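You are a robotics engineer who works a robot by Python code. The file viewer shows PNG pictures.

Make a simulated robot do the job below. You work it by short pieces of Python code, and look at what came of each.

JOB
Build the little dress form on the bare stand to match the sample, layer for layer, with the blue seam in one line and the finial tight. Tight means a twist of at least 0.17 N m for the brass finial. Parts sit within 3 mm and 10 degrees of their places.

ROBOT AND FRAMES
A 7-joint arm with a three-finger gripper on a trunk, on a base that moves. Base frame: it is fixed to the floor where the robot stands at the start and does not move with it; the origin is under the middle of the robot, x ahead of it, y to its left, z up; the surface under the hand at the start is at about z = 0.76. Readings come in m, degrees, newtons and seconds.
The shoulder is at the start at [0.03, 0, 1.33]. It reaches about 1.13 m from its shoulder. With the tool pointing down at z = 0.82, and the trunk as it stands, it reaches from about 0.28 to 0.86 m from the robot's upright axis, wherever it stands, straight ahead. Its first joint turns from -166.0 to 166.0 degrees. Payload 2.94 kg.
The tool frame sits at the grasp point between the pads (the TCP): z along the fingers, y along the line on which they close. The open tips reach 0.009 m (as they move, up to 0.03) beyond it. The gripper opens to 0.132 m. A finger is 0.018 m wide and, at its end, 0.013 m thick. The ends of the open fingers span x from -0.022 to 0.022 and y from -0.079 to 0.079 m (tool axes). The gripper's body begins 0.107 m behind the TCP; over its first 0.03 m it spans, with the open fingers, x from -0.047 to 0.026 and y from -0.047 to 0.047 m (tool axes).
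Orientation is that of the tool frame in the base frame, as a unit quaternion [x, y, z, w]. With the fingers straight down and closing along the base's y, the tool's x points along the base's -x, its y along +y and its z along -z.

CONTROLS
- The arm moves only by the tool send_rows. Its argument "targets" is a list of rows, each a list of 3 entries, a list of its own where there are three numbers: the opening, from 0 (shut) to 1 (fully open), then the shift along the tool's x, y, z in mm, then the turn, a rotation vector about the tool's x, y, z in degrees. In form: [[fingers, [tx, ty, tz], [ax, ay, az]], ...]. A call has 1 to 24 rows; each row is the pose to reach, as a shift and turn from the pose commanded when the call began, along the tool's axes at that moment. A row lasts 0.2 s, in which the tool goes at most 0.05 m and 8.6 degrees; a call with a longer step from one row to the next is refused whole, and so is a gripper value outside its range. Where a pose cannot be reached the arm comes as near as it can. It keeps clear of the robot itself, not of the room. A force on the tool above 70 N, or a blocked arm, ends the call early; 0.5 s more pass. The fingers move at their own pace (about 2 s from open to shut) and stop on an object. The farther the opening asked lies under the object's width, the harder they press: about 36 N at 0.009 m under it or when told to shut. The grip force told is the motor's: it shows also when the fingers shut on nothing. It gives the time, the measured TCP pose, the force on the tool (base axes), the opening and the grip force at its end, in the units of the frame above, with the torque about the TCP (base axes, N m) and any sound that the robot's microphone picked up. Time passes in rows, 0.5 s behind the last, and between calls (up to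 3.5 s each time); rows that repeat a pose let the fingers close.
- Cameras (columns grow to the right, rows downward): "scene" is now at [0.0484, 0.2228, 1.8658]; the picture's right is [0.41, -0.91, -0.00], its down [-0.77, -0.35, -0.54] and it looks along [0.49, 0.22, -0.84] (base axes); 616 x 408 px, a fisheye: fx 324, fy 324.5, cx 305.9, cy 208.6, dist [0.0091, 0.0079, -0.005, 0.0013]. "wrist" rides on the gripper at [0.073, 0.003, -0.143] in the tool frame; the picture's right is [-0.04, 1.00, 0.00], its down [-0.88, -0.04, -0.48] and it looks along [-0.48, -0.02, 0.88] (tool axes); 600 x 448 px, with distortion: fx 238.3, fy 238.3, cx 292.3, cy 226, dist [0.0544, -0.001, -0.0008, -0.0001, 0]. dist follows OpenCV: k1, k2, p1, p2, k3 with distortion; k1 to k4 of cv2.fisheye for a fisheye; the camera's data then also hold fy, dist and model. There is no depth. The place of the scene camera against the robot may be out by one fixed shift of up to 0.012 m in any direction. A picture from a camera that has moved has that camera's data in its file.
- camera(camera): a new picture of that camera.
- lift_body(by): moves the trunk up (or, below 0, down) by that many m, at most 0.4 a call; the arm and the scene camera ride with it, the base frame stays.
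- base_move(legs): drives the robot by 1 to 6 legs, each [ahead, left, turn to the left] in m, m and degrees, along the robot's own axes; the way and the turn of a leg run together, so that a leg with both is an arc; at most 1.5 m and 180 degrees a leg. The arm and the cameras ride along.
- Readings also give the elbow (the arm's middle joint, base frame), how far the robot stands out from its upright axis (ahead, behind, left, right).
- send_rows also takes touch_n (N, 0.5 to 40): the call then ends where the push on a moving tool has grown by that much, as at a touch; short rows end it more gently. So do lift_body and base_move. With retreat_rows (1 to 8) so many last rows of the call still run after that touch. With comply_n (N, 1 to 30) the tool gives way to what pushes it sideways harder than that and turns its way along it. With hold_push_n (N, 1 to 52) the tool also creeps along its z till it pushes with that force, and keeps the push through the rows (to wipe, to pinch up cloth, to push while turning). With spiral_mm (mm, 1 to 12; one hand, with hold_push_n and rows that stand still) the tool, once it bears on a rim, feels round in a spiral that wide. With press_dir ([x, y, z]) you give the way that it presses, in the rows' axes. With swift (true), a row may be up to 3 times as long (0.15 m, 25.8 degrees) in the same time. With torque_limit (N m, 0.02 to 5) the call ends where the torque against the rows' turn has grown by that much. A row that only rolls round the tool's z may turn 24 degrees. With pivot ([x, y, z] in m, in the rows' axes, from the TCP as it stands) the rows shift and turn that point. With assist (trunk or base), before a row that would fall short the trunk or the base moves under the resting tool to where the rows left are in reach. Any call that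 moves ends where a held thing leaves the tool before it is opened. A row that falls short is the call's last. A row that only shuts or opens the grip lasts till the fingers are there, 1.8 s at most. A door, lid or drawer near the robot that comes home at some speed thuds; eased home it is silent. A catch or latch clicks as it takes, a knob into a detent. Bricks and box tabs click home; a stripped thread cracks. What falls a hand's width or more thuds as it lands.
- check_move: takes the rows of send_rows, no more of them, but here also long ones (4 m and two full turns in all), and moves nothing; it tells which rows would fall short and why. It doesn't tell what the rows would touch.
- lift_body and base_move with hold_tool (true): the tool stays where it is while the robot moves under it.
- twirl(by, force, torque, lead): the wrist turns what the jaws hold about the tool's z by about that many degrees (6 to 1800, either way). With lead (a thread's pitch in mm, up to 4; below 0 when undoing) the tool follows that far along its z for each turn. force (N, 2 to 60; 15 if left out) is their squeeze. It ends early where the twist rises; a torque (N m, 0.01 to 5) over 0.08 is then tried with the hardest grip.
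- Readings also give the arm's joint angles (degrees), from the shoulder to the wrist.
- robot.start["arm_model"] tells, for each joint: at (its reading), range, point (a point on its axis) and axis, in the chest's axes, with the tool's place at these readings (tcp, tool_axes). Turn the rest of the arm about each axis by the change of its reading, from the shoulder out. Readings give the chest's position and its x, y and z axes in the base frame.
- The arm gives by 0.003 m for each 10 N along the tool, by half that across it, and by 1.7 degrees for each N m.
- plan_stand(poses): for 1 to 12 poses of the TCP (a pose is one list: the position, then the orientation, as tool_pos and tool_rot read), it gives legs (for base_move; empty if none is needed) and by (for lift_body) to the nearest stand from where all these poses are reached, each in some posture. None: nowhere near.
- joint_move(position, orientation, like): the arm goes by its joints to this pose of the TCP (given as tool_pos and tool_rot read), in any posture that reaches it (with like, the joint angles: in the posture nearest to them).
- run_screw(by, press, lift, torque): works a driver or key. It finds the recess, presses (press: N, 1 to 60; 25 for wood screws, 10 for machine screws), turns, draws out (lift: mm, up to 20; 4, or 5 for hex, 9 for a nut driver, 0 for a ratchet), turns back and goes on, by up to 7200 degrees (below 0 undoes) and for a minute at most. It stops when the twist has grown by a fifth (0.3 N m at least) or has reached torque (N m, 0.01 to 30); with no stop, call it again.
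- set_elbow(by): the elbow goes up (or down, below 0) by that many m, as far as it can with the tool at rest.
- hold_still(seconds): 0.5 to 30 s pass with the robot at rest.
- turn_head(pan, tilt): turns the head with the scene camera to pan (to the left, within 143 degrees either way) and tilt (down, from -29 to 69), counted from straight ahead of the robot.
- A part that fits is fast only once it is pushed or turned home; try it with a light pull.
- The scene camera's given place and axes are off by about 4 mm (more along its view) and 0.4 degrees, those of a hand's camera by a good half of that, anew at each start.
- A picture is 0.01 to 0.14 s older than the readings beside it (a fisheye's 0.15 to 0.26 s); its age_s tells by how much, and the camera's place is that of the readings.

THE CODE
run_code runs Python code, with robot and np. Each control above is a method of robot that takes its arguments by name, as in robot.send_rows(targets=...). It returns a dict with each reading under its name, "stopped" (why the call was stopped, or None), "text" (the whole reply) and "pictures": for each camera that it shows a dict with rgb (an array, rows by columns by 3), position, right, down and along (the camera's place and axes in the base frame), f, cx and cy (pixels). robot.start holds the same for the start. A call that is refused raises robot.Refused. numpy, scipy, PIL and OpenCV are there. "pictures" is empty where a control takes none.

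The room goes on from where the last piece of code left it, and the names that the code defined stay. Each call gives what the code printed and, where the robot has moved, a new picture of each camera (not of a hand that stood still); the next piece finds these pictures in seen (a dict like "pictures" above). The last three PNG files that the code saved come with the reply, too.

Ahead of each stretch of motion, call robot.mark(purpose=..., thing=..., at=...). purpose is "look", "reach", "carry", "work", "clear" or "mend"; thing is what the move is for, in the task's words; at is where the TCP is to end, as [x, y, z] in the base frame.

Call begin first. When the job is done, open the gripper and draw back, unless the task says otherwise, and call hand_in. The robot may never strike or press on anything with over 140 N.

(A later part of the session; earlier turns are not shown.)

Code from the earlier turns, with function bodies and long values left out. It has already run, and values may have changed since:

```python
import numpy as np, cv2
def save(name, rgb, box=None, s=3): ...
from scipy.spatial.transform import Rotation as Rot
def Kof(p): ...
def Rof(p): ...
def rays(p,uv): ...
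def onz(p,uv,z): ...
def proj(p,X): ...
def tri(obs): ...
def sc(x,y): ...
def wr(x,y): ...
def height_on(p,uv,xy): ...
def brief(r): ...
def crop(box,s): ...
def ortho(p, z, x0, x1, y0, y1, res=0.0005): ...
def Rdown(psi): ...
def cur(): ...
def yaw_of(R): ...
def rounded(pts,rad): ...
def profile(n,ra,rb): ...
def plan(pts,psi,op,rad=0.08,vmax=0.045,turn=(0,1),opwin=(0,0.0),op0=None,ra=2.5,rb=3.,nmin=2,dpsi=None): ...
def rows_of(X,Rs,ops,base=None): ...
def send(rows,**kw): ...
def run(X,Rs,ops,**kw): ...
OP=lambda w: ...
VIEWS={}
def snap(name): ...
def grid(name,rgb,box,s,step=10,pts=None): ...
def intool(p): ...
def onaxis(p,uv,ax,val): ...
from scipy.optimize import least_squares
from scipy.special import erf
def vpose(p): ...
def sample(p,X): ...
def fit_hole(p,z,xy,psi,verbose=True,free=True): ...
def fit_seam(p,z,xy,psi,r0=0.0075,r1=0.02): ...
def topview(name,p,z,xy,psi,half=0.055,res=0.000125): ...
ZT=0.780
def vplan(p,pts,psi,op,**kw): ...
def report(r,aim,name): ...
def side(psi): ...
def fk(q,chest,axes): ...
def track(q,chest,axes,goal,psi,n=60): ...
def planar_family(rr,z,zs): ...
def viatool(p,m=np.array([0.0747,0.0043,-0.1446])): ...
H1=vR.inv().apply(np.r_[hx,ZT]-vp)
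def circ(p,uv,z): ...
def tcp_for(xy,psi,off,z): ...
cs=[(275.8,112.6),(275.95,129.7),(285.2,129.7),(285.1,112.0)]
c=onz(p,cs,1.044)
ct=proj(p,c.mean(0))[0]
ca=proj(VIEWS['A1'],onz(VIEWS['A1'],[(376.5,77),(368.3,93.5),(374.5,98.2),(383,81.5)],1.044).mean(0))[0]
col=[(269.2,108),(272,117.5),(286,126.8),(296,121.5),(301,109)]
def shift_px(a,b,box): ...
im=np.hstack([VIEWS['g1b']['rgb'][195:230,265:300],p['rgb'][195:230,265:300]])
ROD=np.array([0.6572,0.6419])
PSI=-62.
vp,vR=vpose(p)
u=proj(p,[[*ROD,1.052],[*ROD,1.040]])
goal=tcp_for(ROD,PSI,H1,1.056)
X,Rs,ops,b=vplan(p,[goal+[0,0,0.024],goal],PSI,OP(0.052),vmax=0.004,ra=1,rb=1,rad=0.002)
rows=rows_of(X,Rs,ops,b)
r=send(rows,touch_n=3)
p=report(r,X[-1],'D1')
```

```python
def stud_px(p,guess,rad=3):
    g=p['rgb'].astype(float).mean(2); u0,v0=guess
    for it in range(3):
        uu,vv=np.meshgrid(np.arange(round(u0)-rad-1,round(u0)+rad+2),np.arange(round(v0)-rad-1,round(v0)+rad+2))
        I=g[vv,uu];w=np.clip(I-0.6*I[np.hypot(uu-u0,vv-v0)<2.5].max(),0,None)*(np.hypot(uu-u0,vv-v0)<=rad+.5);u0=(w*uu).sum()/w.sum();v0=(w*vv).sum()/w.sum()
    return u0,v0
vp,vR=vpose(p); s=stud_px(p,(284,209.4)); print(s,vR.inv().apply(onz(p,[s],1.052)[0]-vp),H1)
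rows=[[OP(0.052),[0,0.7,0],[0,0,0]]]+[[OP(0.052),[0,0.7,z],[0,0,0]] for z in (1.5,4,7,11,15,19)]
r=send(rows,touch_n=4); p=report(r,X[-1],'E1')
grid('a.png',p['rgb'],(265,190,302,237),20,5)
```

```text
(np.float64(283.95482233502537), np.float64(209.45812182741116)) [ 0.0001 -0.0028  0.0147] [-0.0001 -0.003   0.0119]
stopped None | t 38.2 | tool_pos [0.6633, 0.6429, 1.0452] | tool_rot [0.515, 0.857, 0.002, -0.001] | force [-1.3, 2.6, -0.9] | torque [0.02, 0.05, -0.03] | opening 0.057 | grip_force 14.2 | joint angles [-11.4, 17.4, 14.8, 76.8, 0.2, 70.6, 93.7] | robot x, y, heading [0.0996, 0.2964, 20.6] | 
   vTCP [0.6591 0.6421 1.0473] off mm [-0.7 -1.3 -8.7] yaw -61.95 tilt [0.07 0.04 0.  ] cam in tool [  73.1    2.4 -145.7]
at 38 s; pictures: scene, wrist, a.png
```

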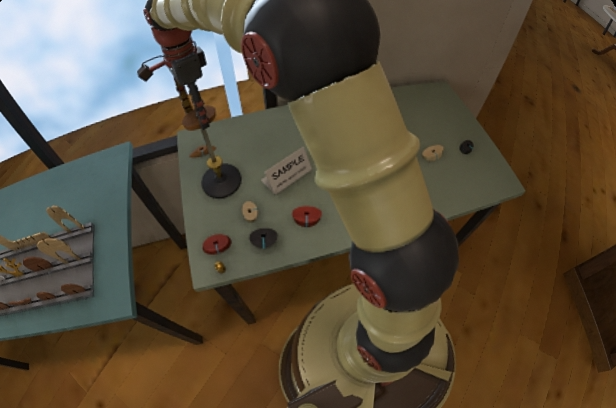

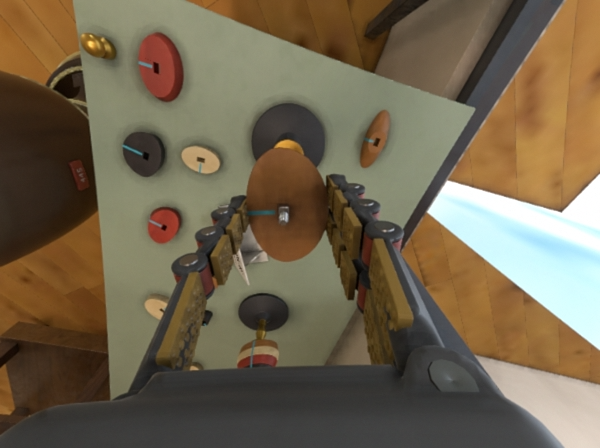

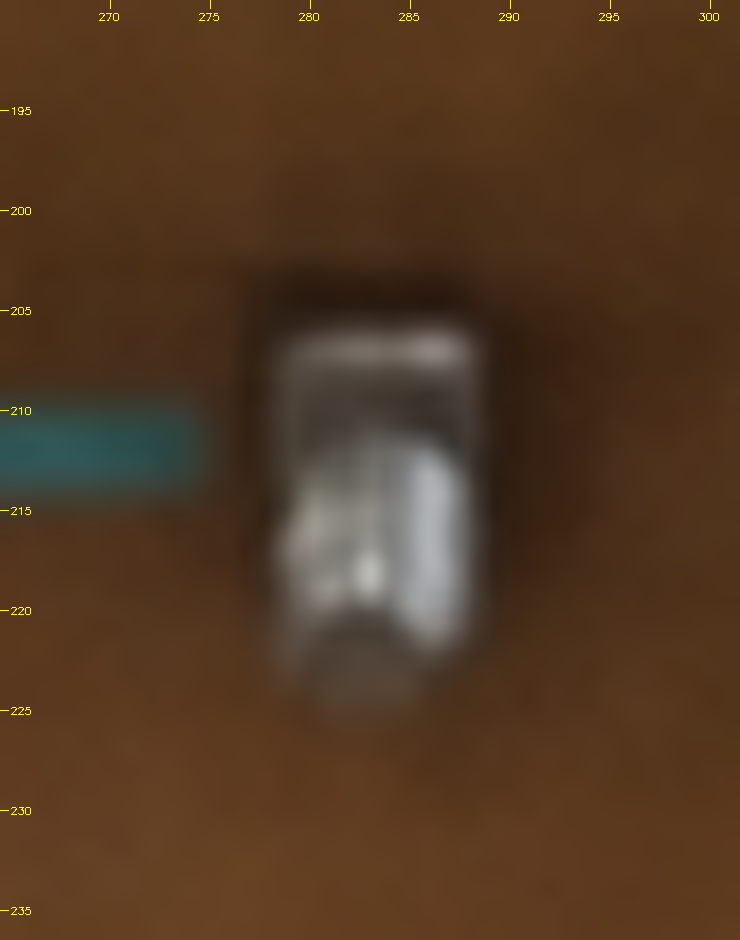

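```python
zs=np.r_[3,np.linspace(8,89,17),92]
rows=[[OP(0.052),[1.0,0,float(z)],[0,0,0]] for z in zs]
r=send(rows,touch_n=6); p=report(r,np.r_[0.6586,0.6431,0.955],'F1')
save('a.png',p['rgb'],(150,100,450,400),3)
save('b.png',robot.camera(camera='scene')['pictures']['scene']['rgb'],(160,80,260,205),8)
```

```text
stopped None | t 42.4 | tool_pos [0.6647, 0.6432, 0.9558] | tool_rot [0.515, 0.857, 0.001, -0.001] | force [-1.3, -0.8, 0.3] | torque [-0.02, -0.01, 0.0] | opening 0.057 | grip_force 14.2 | joint angles [-11.5, 19.2, 19.6, 80.4, 0.1, 60.5, 93.8] | robot x, y, heading [0.0996, 0.2964, 20.6] | 
   vTCP [0.6602 0.6448 0.9551] off mm [1.6 1.7 0.1] yaw -61.93 tilt [-0.1   0.02 -0.  ] cam in tool [  75.6    3.1 -142.8]
at 42 s; pictures: scene, wrist, a.png, b.png
```

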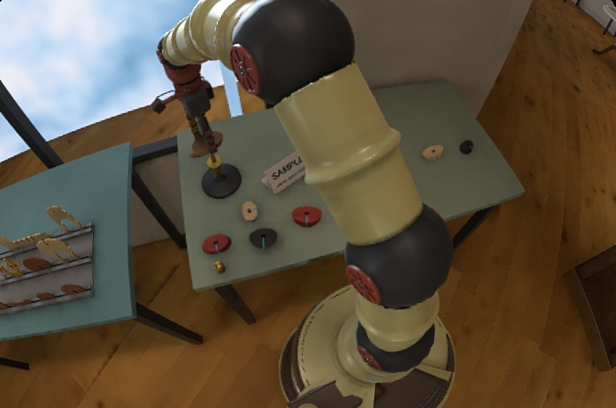

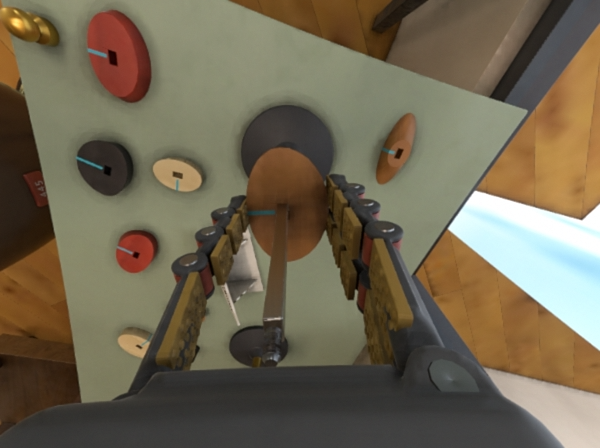

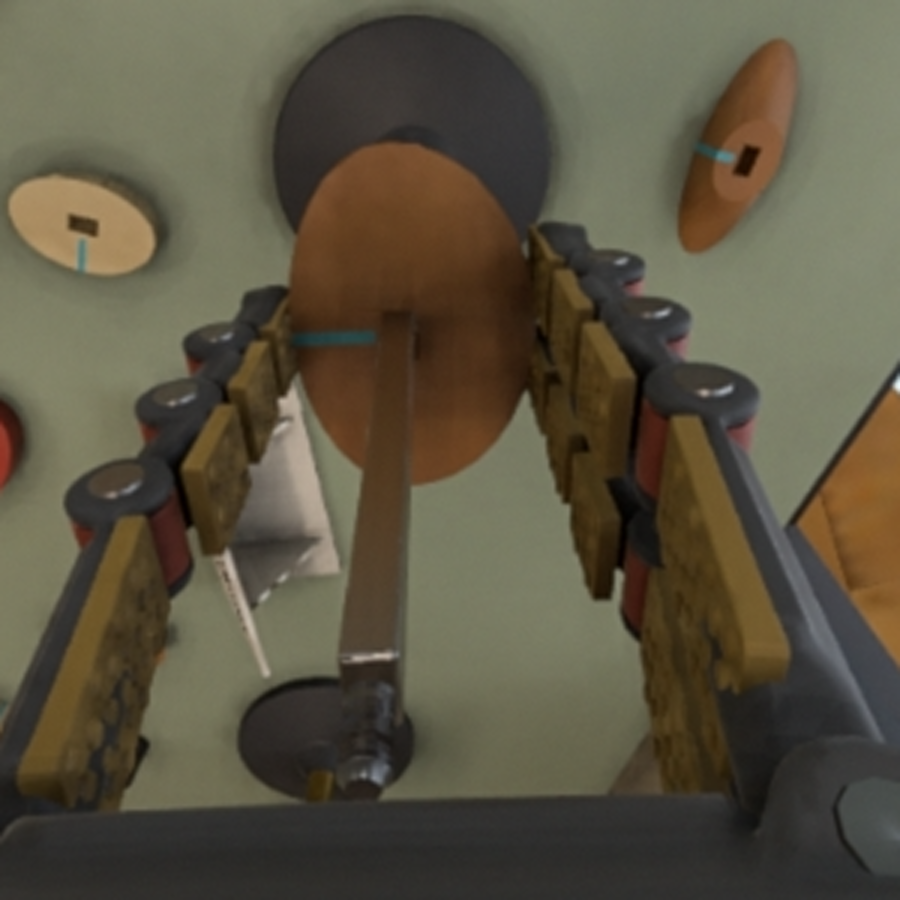

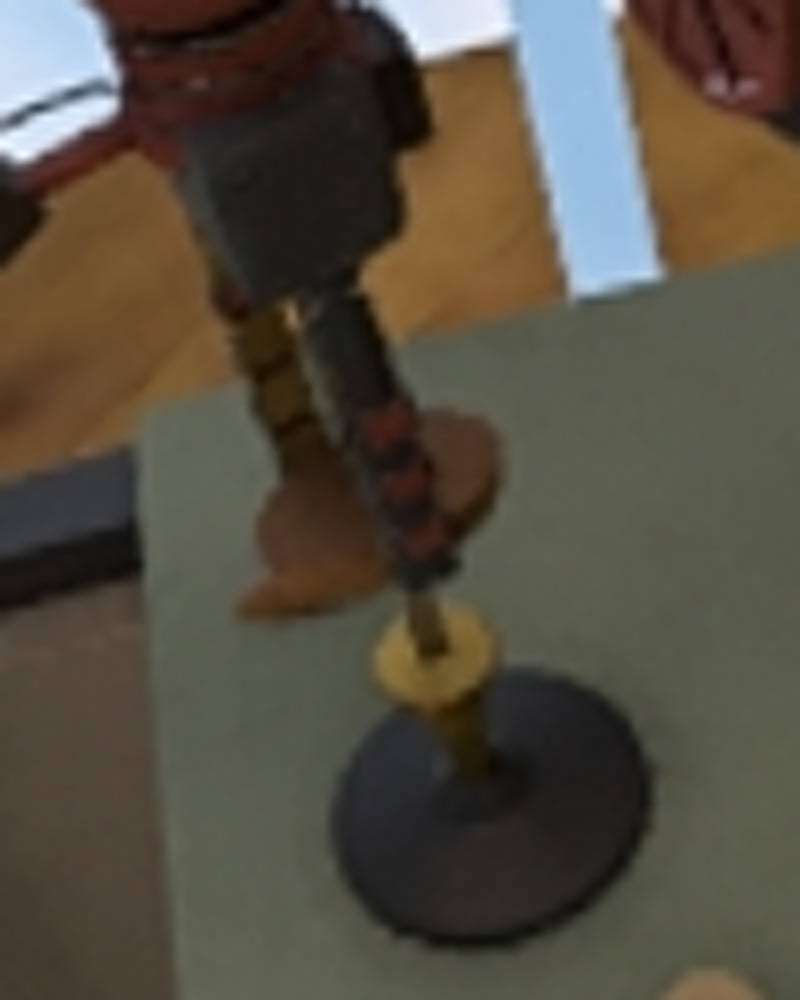

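```python
p=VIEWS['F1']; t=intool(p); vp,vR=vpose(p)
print('shoulder of bar',vR.inv().apply(height_on(p,crop((150,100),3)(369,658),(vp+vR.apply([0.0055,-0.003,0]))[:2])-vp))
robot.mark(purpose='clear',thing='layer 1, the large tan oval',at=list(vp+[0,0,-0.004]))
r=send([[OP(0.052),[0,0,4],[0,0,0]],[OP(0.084),[0,0,4],[0,0,0]]]); p=report(r,vp,'R1')
save('b.png',robot.camera(camera='scene')['pictures']['scene']['rgb'],(160,80,260,205),8)
save('a.png',p['rgb'],(150,100,450,400),3)
```

```text
shoulder of bar [ 0.0054 -0.0033 -0.0871]
stopped None | t 43.5 | tool_pos [0.6646, 0.6431, 0.9501] | tool_rot [0.515, 0.857, 0.0, 0.0] | force [0.8, 0.7, 0.6] | torque [-0.01, -0.01, 0.0] | opening 0.0835 | grip_force 0.1 | joint angles [-11.6, 19.4, 19.8, 80.5, 0.1, 60.1, 93.9] | robot x, y, heading [0.0996, 0.2964, 20.6] | 
   vTCP [0.6601 0.6445 0.9518] off mm [-0.  -0.4 -3.3] yaw -61.98 tilt [-0.12  0.05 -0.  ] cam in tool [  74.9    3.1 -145.4]
at 44 s; pictures: scene, wrist, b.png, a.png
```

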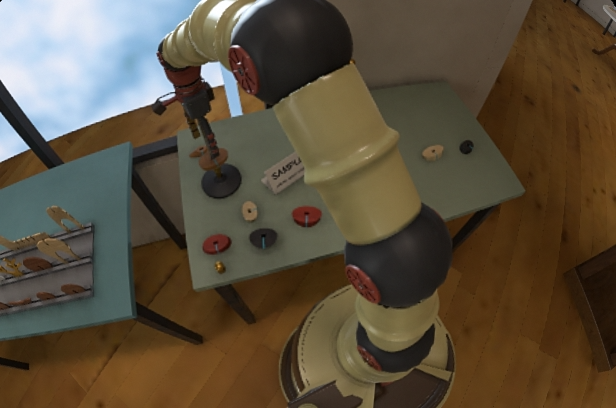

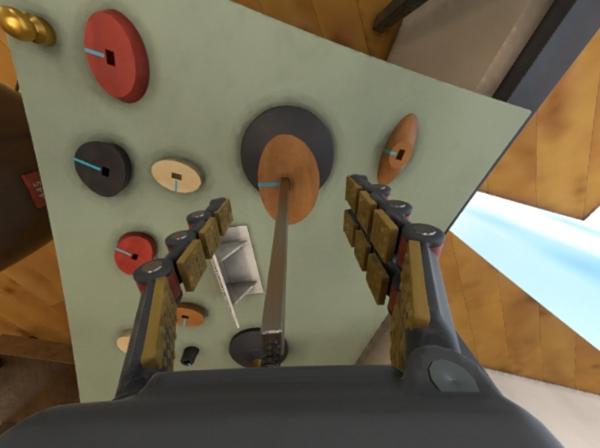

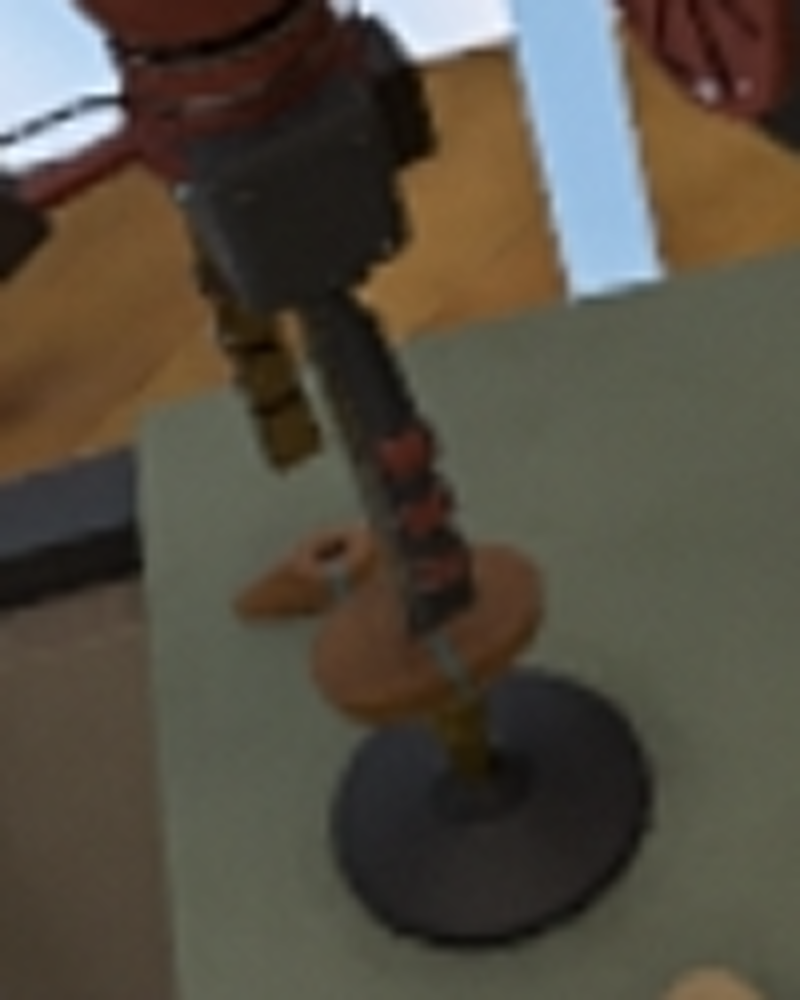

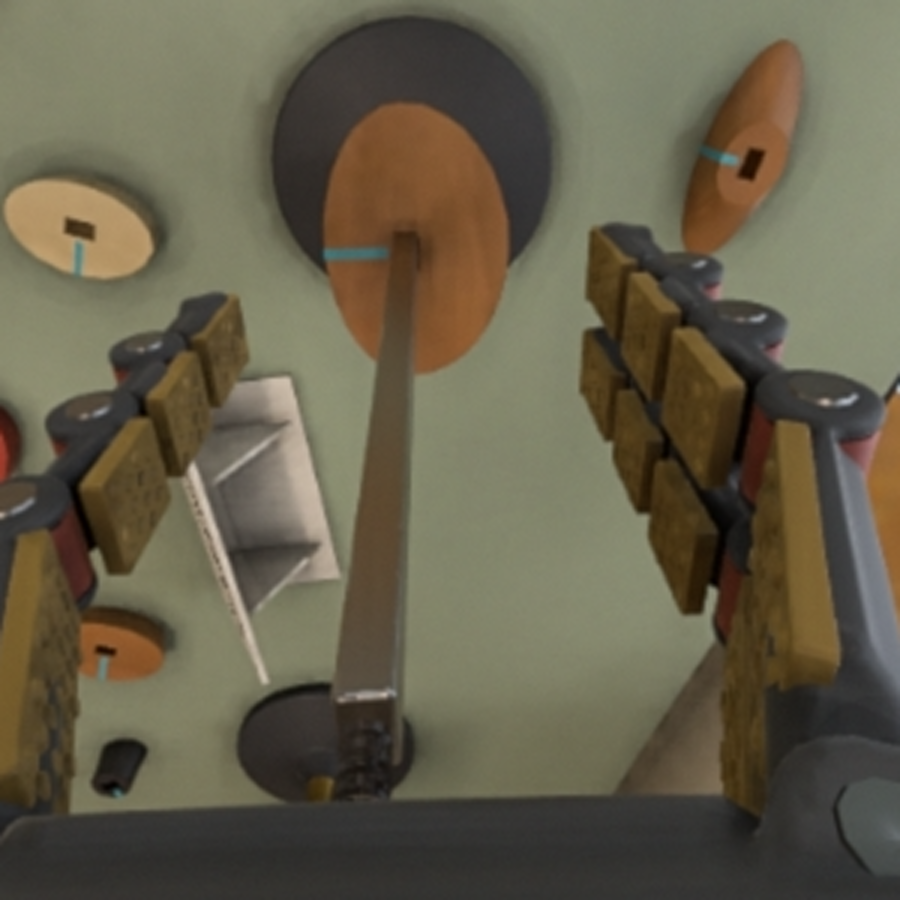

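```python
def fwd(psi): a=np.radians(psi); return np.array([np.cos(a),np.sin(a),0])
p=VIEWS['R1']; vp,vR=vpose(p)
for z in (0.874,0.878,0.882):
    e=onz(p,[crop((150,100),3)(*a) for a in [(408,102),(422,373)]],z); print(z,np.linalg.norm(e[0]-e[1]))
tgt=np.array([0.551,0.174,0.84])
X,Rs,ops,b=vplan(p,[vp+[0,0,0.035],vp+[0,0,0.045]+0.10*fwd(-62),[0.56,0.20,0.92],tgt],-24,OP(0.084),rad=[0.02,0.05,0.07],turn=(0.25,0.9),ra=4,rb=3.5)
rows=rows_of(X,Rs,ops,b); print(len(rows),np.round(X[:5],3),robot.check_move(targets=rows)['text'])
robot.mark(purpose='reach',thing='layer 2, the large cream oval',at=[0.551,0.174,0.792])
r=send(rows); p=report(r,X[-1],'h2')
xy,psi=fit_hole(p,ZT,[0.551,0.176],156); psi=fit_seam(p,ZT,xy,psi)
topview('a.png',p,ZT,xy,psi)
```

```text
0.874 0.08869394976539303
0.878 0.08709225315563421
0.882 0.08549055654587548
17 [[0.66  0.644 0.957]
 [0.66  0.644 0.974]
 [0.67  0.626 0.989]
 [0.688 0.591 0.993]
 [0.697 0.549 0.993]] every row is in reach
stopped None | t 48.1 | tool_pos [0.5542, 0.1737, 0.8366] | tool_rot [0.209, 0.978, 0.001, -0.001] | force [-0.7, 0.8, 0.6] | torque [-0.02, -0.03, -0.03] | opening 0.0835 | grip_force 0.0 | joint angles [38.1, 0.8, 34.1, 108.8, 0.4, 36.2, 6.2] | robot x, y, heading [0.0996, 0.2964, 20.6] | 
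   vTCP [0.5493 0.1722 0.8374] off mm [-1.7 -1.8 -2.6] yaw -24.11 tilt [ 0.07  0.   -0.  ] cam in tool [  75.5    2.8 -144.4]
hole [0.5487 0.1769] psi 155.4 size 12.5 x 7.2 rms 9.0
seam psi 154.7 (through the hole 153.2), passes hole by -0.39 mm
at 48 s; pictures: scene, wrist, a.png
```

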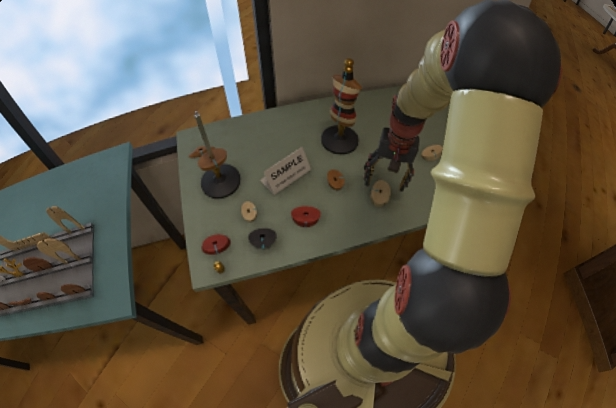

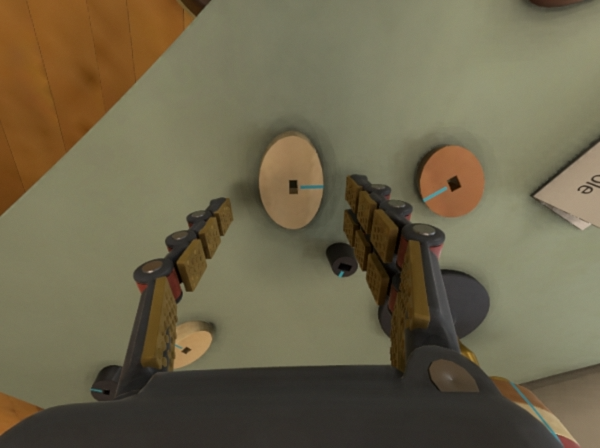

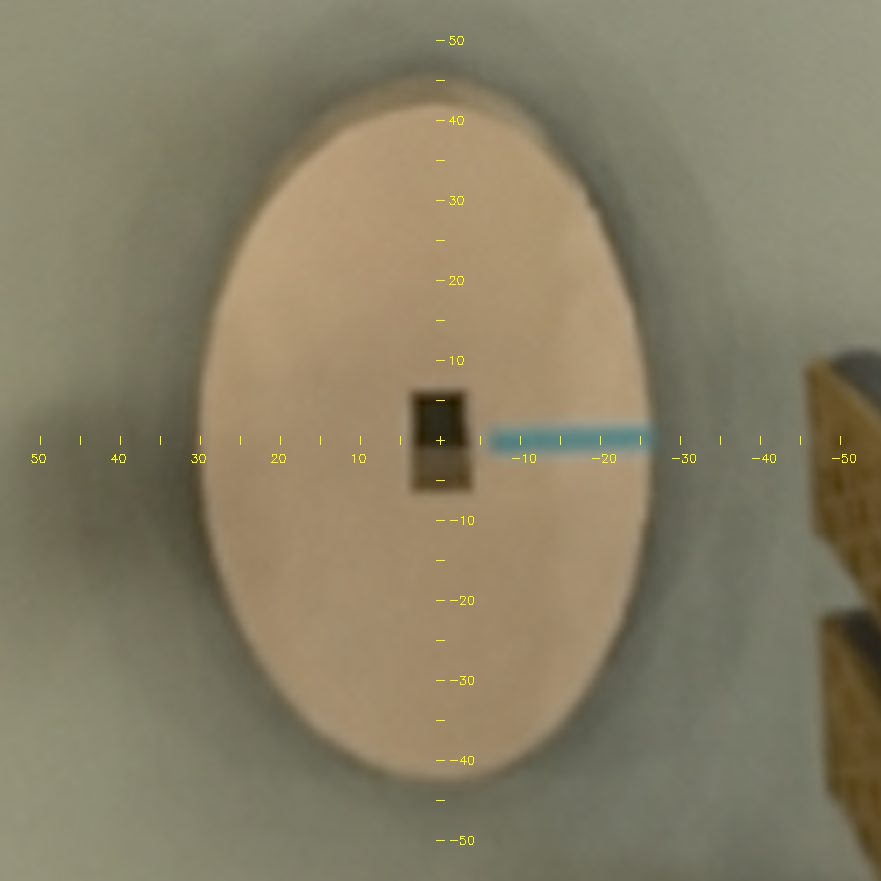

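```python
def fit_hole(p,z,xy,psi,verbose=True,free=True,th=0.016):
    xy=np.array(xy,float)
    for it in range(3):
        c=proj(p,[[xy[0],xy[1],z]])[0]
        uu,vv=np.meshgrid(np.arange(int(c[0])-22,int(c[0])+23),np.arange(int(c[1])-22,int(c[1])+23))
        ok=(uu>=0)&(vv>=0)&(uu<600)&(vv<448); uu=uu[ok];vv=vv[ok]
        G=onz(p,np.c_[uu,vv],z)[:,:2]; G2=onz(p,np.c_[uu,vv],z-th)[:,:2]; I=p['rgb'][vv,uu].astype(float)
        a=np.radians(psi); e1=np.array([np.cos(a),np.sin(a)]);e2=np.array([-np.sin(a),np.cos(a)])
        w=0.0045 if it==0 else 0.0025
        m=(np.abs((G-xy)@e1)<0.0063+w)&(np.abs((G-xy)@e2)<0.0037+(w if it==0 else 0.0019))
        g=G[m];g2=G2[m];y=I[m][:,0]
        def f(v):
            a=np.radians(v[2]);hl,hw=(v[3],v[4]) if (free and it>0) else (6.3,3.7);sg=abs(v[5])+0.2
            def box(g):
                d=(g-xy)*1000-v[:2];s=d@[np.cos(a),np.sin(a)];t=d@[-np.sin(a),np.cos(a)]
                return .25*(erf((hl-s)/sg)+erf((hl+s)/sg))*(erf((hw-t)/sg)+erf((hw+t)/sg)),s,t
            M,s,t=box(g);M2=box(g2)[0]*M
            A=np.c_[1-M,(1-M)*s,(1-M)*t,M] if it==0 else np.c_[1-M,(1-M)*s,(1-M)*t,M,M2]
            co=np.linalg.lstsq(A,y,rcond=None)[0]
            return np.r_[A@co-y,(v[5]-.5)*5,(v[3]-6.3)*.5,(v[4]-3.7)*.5]
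        o=least_squares(f,[0,0,psi,6.3,3.7,1.0 if it==0 else .5]); xy=xy+o.x[:2]/1000; psi=o.x[2]
    if verbose: print('hole',np.round(xy,4),'psi %.1f size %.1f x %.1f rms %.1f'%(psi,2*o.x[3],2*o.x[4],np.std(o.fun)))
    return xy,psi
xy,psi=fit_hole(p,ZT,xy,155); psi=fit_seam(p,ZT,xy,psi)
def grasp(n,what,p,xy,psi,flip,mid,w_open,w_grip,z=0.792,zt=ZT,th=0.016):
    """psi: the layer's heading; mid: middle of its short axis from the hole, toward its back"""
    tp=psi-180 if flip else psi
    g=xy+side(psi)*mid; vp,_=vpose(p)
    X,Rs,ops,b=vplan(p,[[g[0],g[1],(vp[2]*2+z)/3],[g[0],g[1],z]],tp,OP(w_open),vmax=0.014,rad=0.015,turn=(0,0.6),ra=2,rb=3)
    rows=rows_of(X,Rs,ops,b); rows.append([OP(w_grip),rows[-1][1],rows[-1][2]])
    robot.mark(purpose='reach',thing=what,at=list(X[-1]))
    r=send(rows); p=report(r,X[-1],'g%d'%n); vp,vR=vpose(p)
    hx,hp=fit_hole(p,zt,xy,psi,th=th)
    try: hp=fit_seam(p,zt,hx,hp)
    except Exception as e: print(e)
    H=vR.inv().apply(np.r_[hx,zt]-vp); dpsi=(hp-yaw_of(vR)+90)%180-90
    print('hole in tool',H,'turned in hand %.1f'%dpsi)
    save('a.png',p['rgb'],(190,120,390,290),6)
    return H,dpsi
H2,d2=grasp(2,'layer 2, the large cream oval',p,xy,154.8,True,0.0023,0.084,0.052)
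```

```text
hole [0.5488 0.1768] psi 155.4 size 12.6 x 7.3 rms 3.6
seam psi 154.7 (through the hole 153.9), passes hole by -0.21 mm
stopped None | t 50.6 | tool_pos [0.5523, 0.1747, 0.7914] | tool_rot [0.219, 0.976, 0.002, -0.001] | force [-0.2, -0.3, 0.6] | torque [0.02, 0.02, 0.02] | opening 0.057 | grip_force 16.0 | joint angles [38.0, 4.3, 37.1, 108.0, 0.6, 30.5, 7.1] | robot x, y, heading [0.0996, 0.2964, 20.6] | 
   vTCP [0.5488 0.1739 0.7917] off mm [ 0.9 -0.8 -0.3] yaw -25.25 tilt [ 0.19  0.03 -0.  ] cam in tool [  74.4    4.  -144.1]
hole [0.5495 0.1764] psi 154.2 size 12.4 x 7.5 rms 2.5
seam psi 155.1 (through the hole 154.6), passes hole by -0.12 mm
hole in tool [0.0003 0.0025 0.0118] turned in hand -0.2
at 51 s; pictures: scene, wrist, a.png
```

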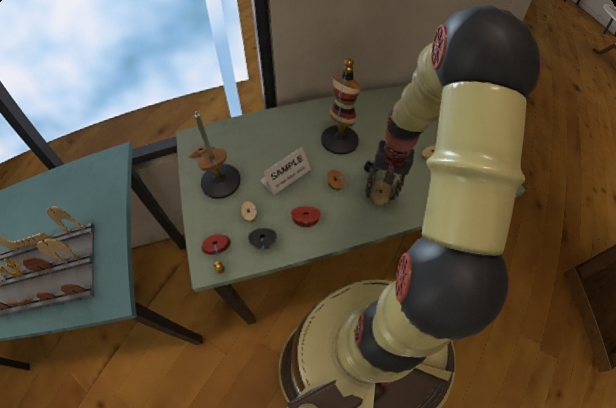

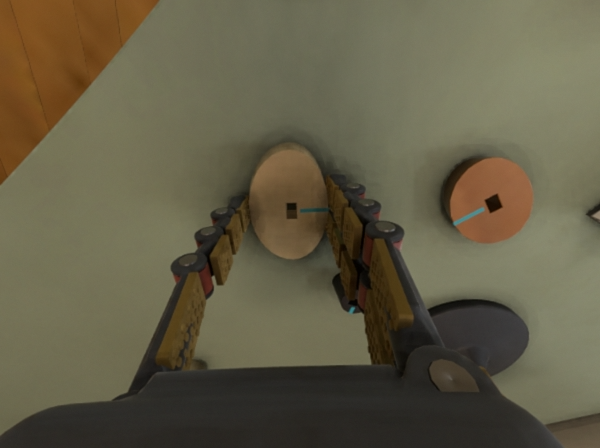

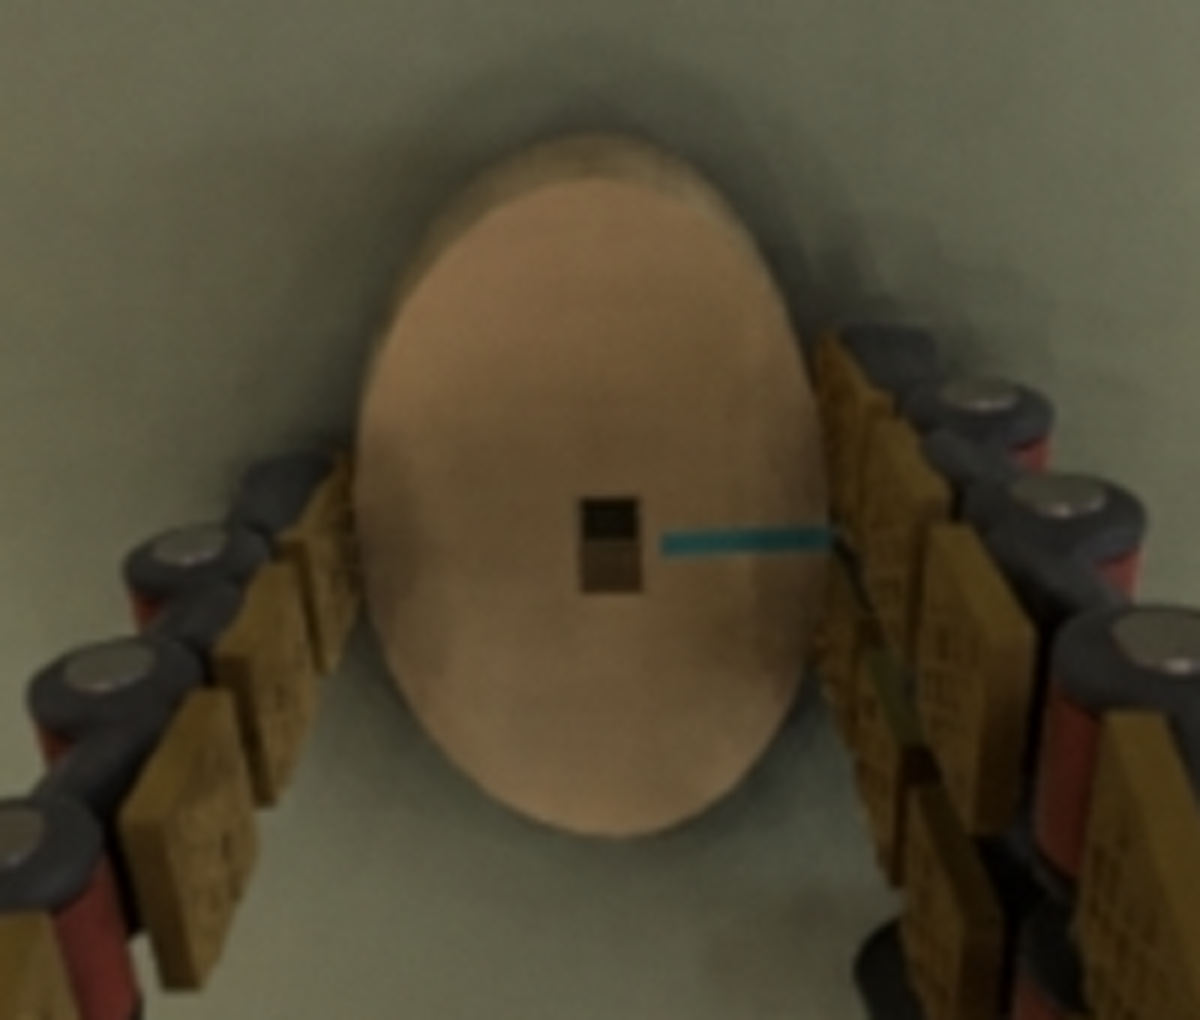

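```python
ROD=np.array([0.6565,0.6418]);ZS=1.054;ZF=1.042
def rodview(p,name='b.png'):
    topview(name,p,ZF,ROD,-62,half=0.016,res=0.00004)
def carry(n,what,p,way,psi,off,w,zend,rad=0.09,turn=(0.08,0.95),dpsi=None,z=1.093):
    vp,vR=vpose(p); goal=tcp_for(ROD,psi,off,z)
    X,Rs,ops,b=vplan(p,[vp+[0,0,0.13]]+way+[goal],psi,OP(w),rad=rad,turn=turn,ra=3.5,rb=3.5,dpsi=dpsi)
    rows=rows_of(X,Rs,ops,b); chk=robot.check_move(targets=rows[:24])['text']; print(len(rows),chk)
    assert len(rows)<=24 and 'every row' in chk
    robot.mark(purpose='carry',thing=what,at=[ROD[0],ROD[1],zend])
    r=send(rows); p=report(r,X[-1],'B%d'%n)
    rodview(p); save('a.png',p['rgb'],(190,70,390,290),5)
    return p
p=carry(2,'layer 2, the large cream oval',VIEWS['g2'],[[0.57,0.48,1.09]],118,(0.042,-0.04),0.052,0.952,rad=[0.09,0.12])
```

```text
24 every row is in reach
stopped None | t 56.6 | tool_pos [0.6045, 0.6614, 1.0931] | tool_rot [0.857, -0.516, 0.0, -0.001] | force [0.4, -0.8, -1.7] | torque [0.0, 0.0, -0.02] | opening 0.057 | grip_force 16.3 | joint angles [-16.1, 11.2, 14.6, 79.7, 0.1, 74.1, -81.4] | robot x, y, heading [0.0996, 0.2964, 20.6] | 
   vTCP [0.6069 0.6638 1.0931] off mm [5.4 3.7 0.1] yaw 117.90 tilt [ 0.27 -0.06 -0.  ] cam in tool [  70.8    3.1 -143.6]
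at 57 s; pictures: scene, wrist, b.png, a.png
```

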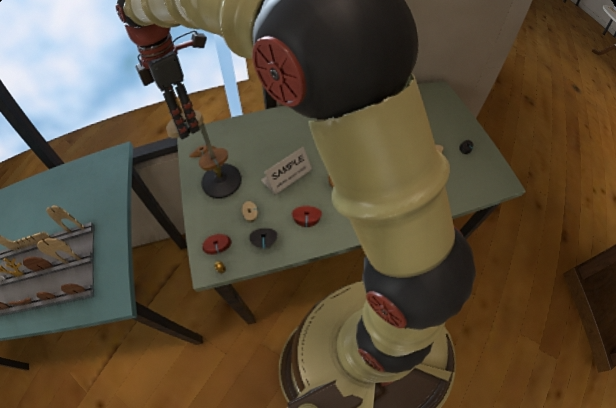

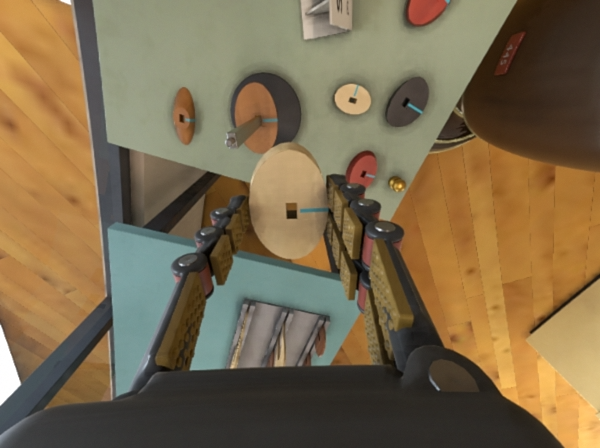

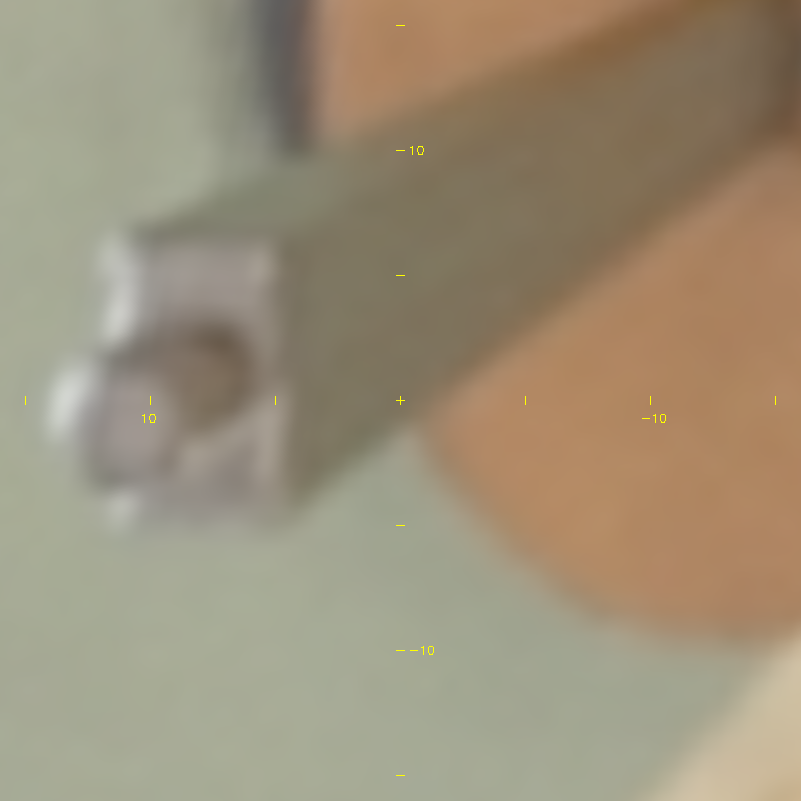

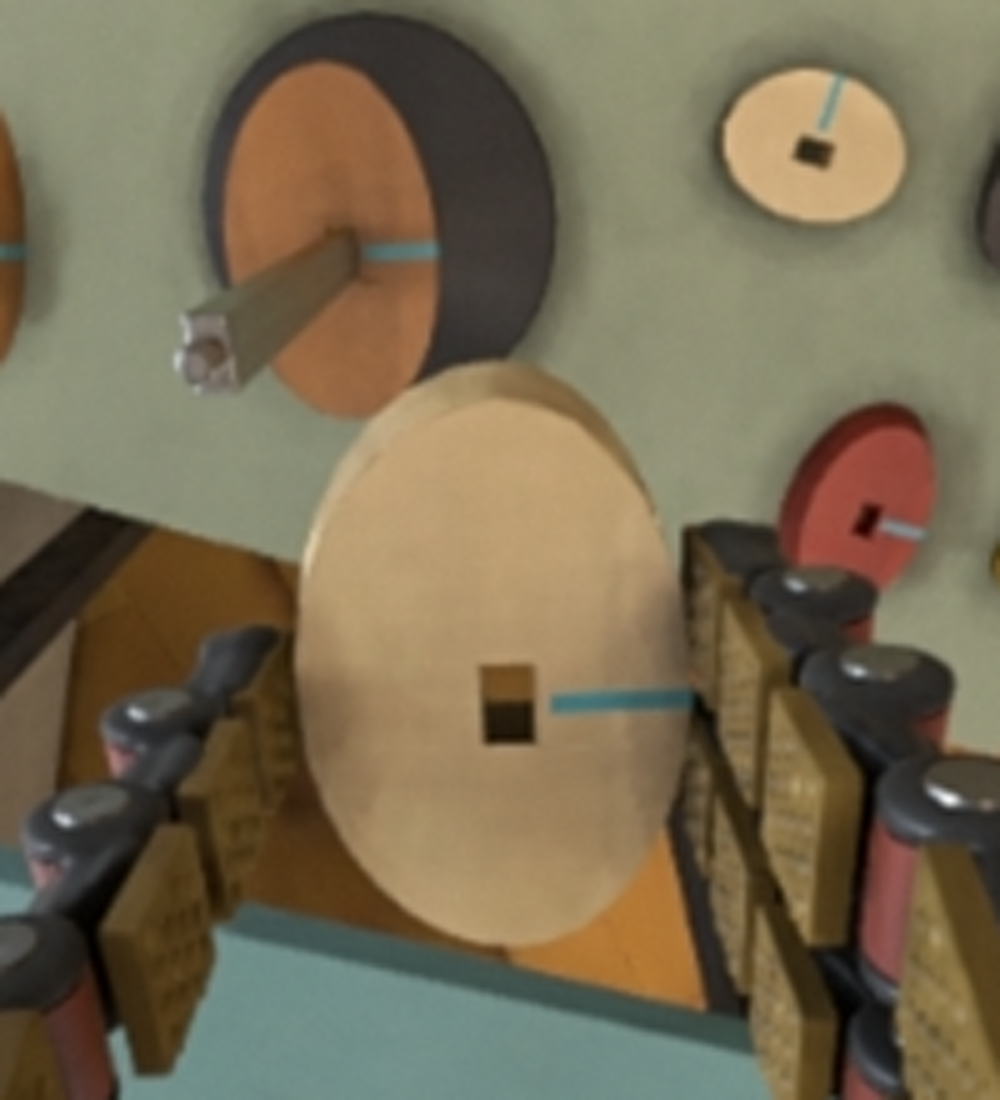

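```python
def rod_from(p,flat,stud,base=None):
    base=ROD if base is None else base
    e1=fwd(-62)[:2];e2=side(-62)
    f=lambda a: base+(400-a[1])*0.00004*e1+(400-a[0])*0.00004*e2
    A=f(flat); B=onz(p,proj(p,[np.r_[f(stud),ZF]]),ZS)[0,:2]
    print('rod by flat',A,'by stud',B,'diff mm along/side',np.round([(B-A)@e1*1000,(B-A)@e2*1000],2)); return (A+B)/2
def thread(n,p,rod,psi,H,w,zto=1.046,touch=4,th=0.016):
    vp,vR=vpose(p); bot=H[2]+th
    top=tcp_for(rod,psi,H,ZS+bot+0.005)
    X,Rs,ops,b=vplan(p,[top+[0,0,0.002],top],psi,OP(w),vmax=0.022,ra=1.5,rb=2.5,rad=0.01)
    rows=rows_of(X,Rs,ops,b); r=send(rows)
    pc=report(r,X[-1],'C%d'%n)
    dz=(top[2]-(zto+bot-0.028))*1000
    zs=np.linspace(0,dz,int(np.ceil(dz/4.5))+1)[1:]
    r=send([[OP(w),[0,0,float(z)],[0,0,0]] for z in zs],touch_n=touch)
    p=report(r,top-[0,0,dz/1000],'E%d'%n)
    c=np.round(proj(p,[vpose(p)[0]+vpose(p)[1].apply(H)])[0]).astype(int)
    im=np.hstack([pc['rgb'][c[1]-20:c[1]+25,c[0]-16:c[0]+16],p['rgb'][c[1]-20:c[1]+25,c[0]-16:c[0]+16]])
    save('a.png',(255*(im/255.)**0.7).astype(np.uint8),None,16)
    print('force in tool',np.round(vpose(p)[1].inv().apply(r['force']),1))
    return p
print(shift_px(VIEWS['g2'],p,(297,203,325,219)))
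rod=rod_from(p,(197.5,380),(129,425)); RODF=rod
p=thread(2,p,rod,118,H2,0.052)
```

```text
(0.996441648753401, np.float32(0.063079834), np.float32(-0.0049743652))
rod by flat [0.664  0.6449] by stud [0.6637 0.6446] diff mm along/side [ 0.06 -0.41]
stopped None | t 57.9 | tool_pos [0.6638, 0.6448, 1.0859] | tool_rot [0.857, -0.516, 0.003, 0.003] | force [0.0, 0.1, -1.2] | torque [-0.01, 0.04, 0.03] | opening 0.057 | grip_force 15.9 | joint angles [-12.0, 17.3, 13.2, 73.4, -0.5, 76.0, -85.4] | robot x, y, heading [0.0996, 0.2964, 20.6] | 
   vTCP [0.6656 0.6462 1.0874] off mm [-0.4  0.   0.6] yaw 117.90 tilt [-0.34 -0.24  0.  ] cam in tool [  71.1    4.4 -145.2]
stopped None | t 60.3 | tool_pos [0.6641, 0.6452, 1.0451] | tool_rot [0.857, -0.516, 0.003, 0.004] | force [-2.8, -2.1, 0.5] | torque [-0.04, 0.07, 0.02] | opening 0.057 | grip_force 16.5 | joint angles [-11.9, 17.6, 15.5, 75.6, -0.5, 71.3, -85.4] | robot x, y, heading [0.0996, 0.2964, 20.6] | 
   vTCP [0.6654 0.6456 1.0461] off mm [-0.5 -0.6  0.3] yaw 117.95 tilt [-0.45 -0.04 -0.  ] cam in tool [  71.9    4.9 -144.6]
force in tool [ 0.5  3.5 -0.5]
at 60 s; pictures: scene, wrist, a.png
```

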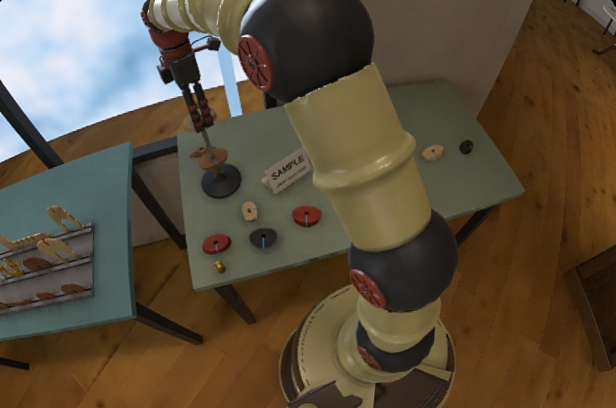

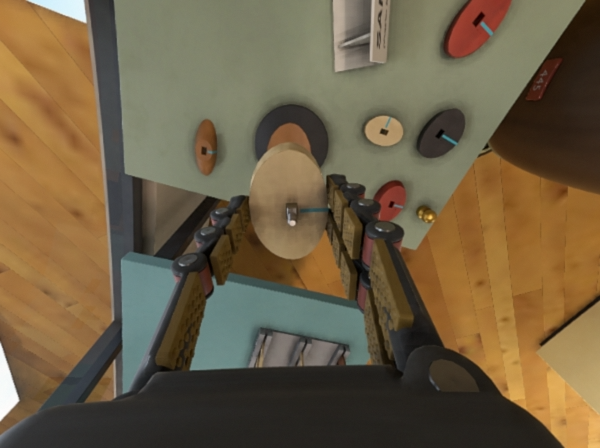

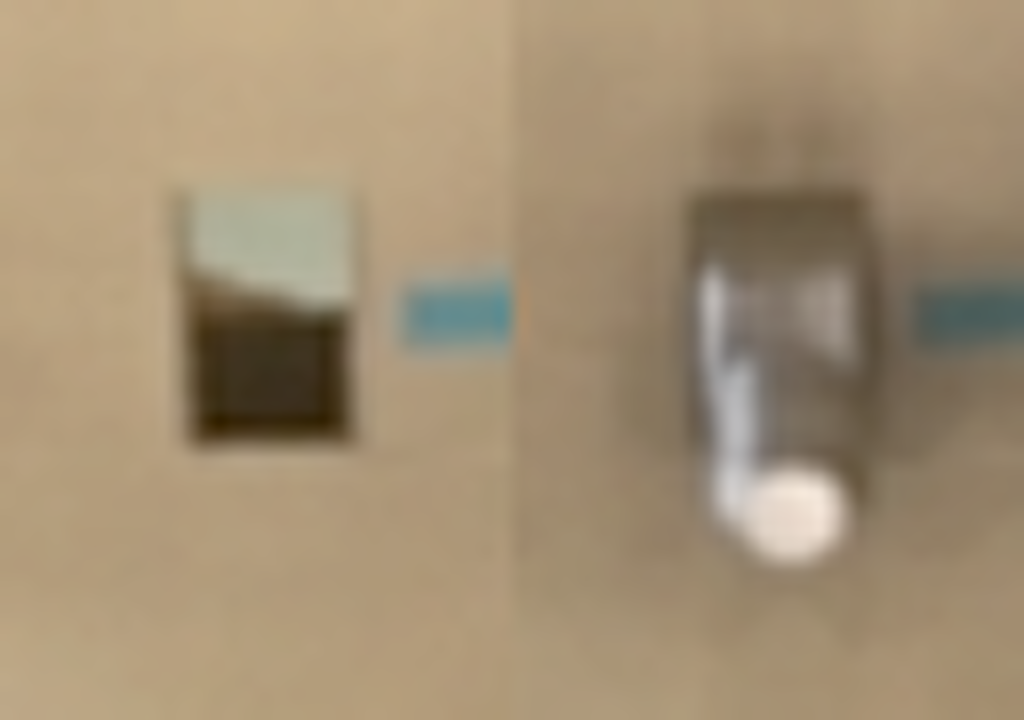

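```python
def tilt_of(R): return (R*Rdown(yaw_of(R)).inv()).as_rotvec()
def mean_tilt(names): return np.mean([tilt_of(vpose(VIEWS[k])[1]) for k in names]+[tilt_of(VIEWS[k]['tR']) for k in names],axis=0)
def lower(n,what,w,zend,shift=(0,0),wopen=0.084,touch=7,release=True,level=True,lastslow=False):
    p=VIEWS['E%d'%n]; vp,vR=vpose(p); tl=mean_tilt(['C%d'%n,'E%d'%n]); psi=yaw_of(vR)
    R0=Rot.from_rotvec(tl)*Rdown(psi); print('tilt',np.degrees(tl))
    R1=Rdown(psi) if (level and np.linalg.norm(tl)>np.radians(.2)) else R0
    piv=np.array([0,0,0.02]); d=Rdown(psi).apply([shift[0]/1000,shift[1]/1000,0])+R0.apply(piv)-R1.apply(piv)
    L=vp[2]-zend; zs=np.linspace(0,L,int(np.ceil(L/0.0049))+1)[1:]
    X=[vp+d-[0,0,z] for z in zs]; rows=rows_of(X,[R1]*len(X),[OP(w)]*len(X),(vp,R0))
    if release: rows.append([OP(wopen),rows[-1][1],rows[-1][2]])
    r=send(rows,touch_n=touch); p=report(r,X[-1],'R%d'%n)
    save('b.png',robot.camera(camera='scene')['pictures']['scene']['rgb'],(160,80,260,205),8)
    save('a.png',p['rgb'],(170,90,410,330),4)
    return p
p=lower(2,'layer 2',0.052,0.952,shift=(0.1,1.1))
```

```text
tilt [-0.4585 -0.1149 -0.0005]
stopped None | t 65.5 | tool_pos [0.6624, 0.6444, 0.9505] | tool_rot [0.857, -0.516, 0.0, -0.003] | force [0.1, -0.8, -0.8] | torque [0.02, 0.01, 0.01] | opening 0.0843 | grip_force 0.0 | joint angles [-11.7, 18.6, 20.8, 80.3, 0.1, 59.8, -85.8] | robot x, y, heading [0.0996, 0.2964, 20.6] | 
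   vTCP [0.6645 0.6476 0.9505] off mm [-0.1  2.7 -1.5] yaw 118.06 tilt [ 0.38 -0.2  -0.  ] cam in tool [  69.7    2.8 -143.7]
at 66 s; pictures: scene, wrist, b.png, a.png
```

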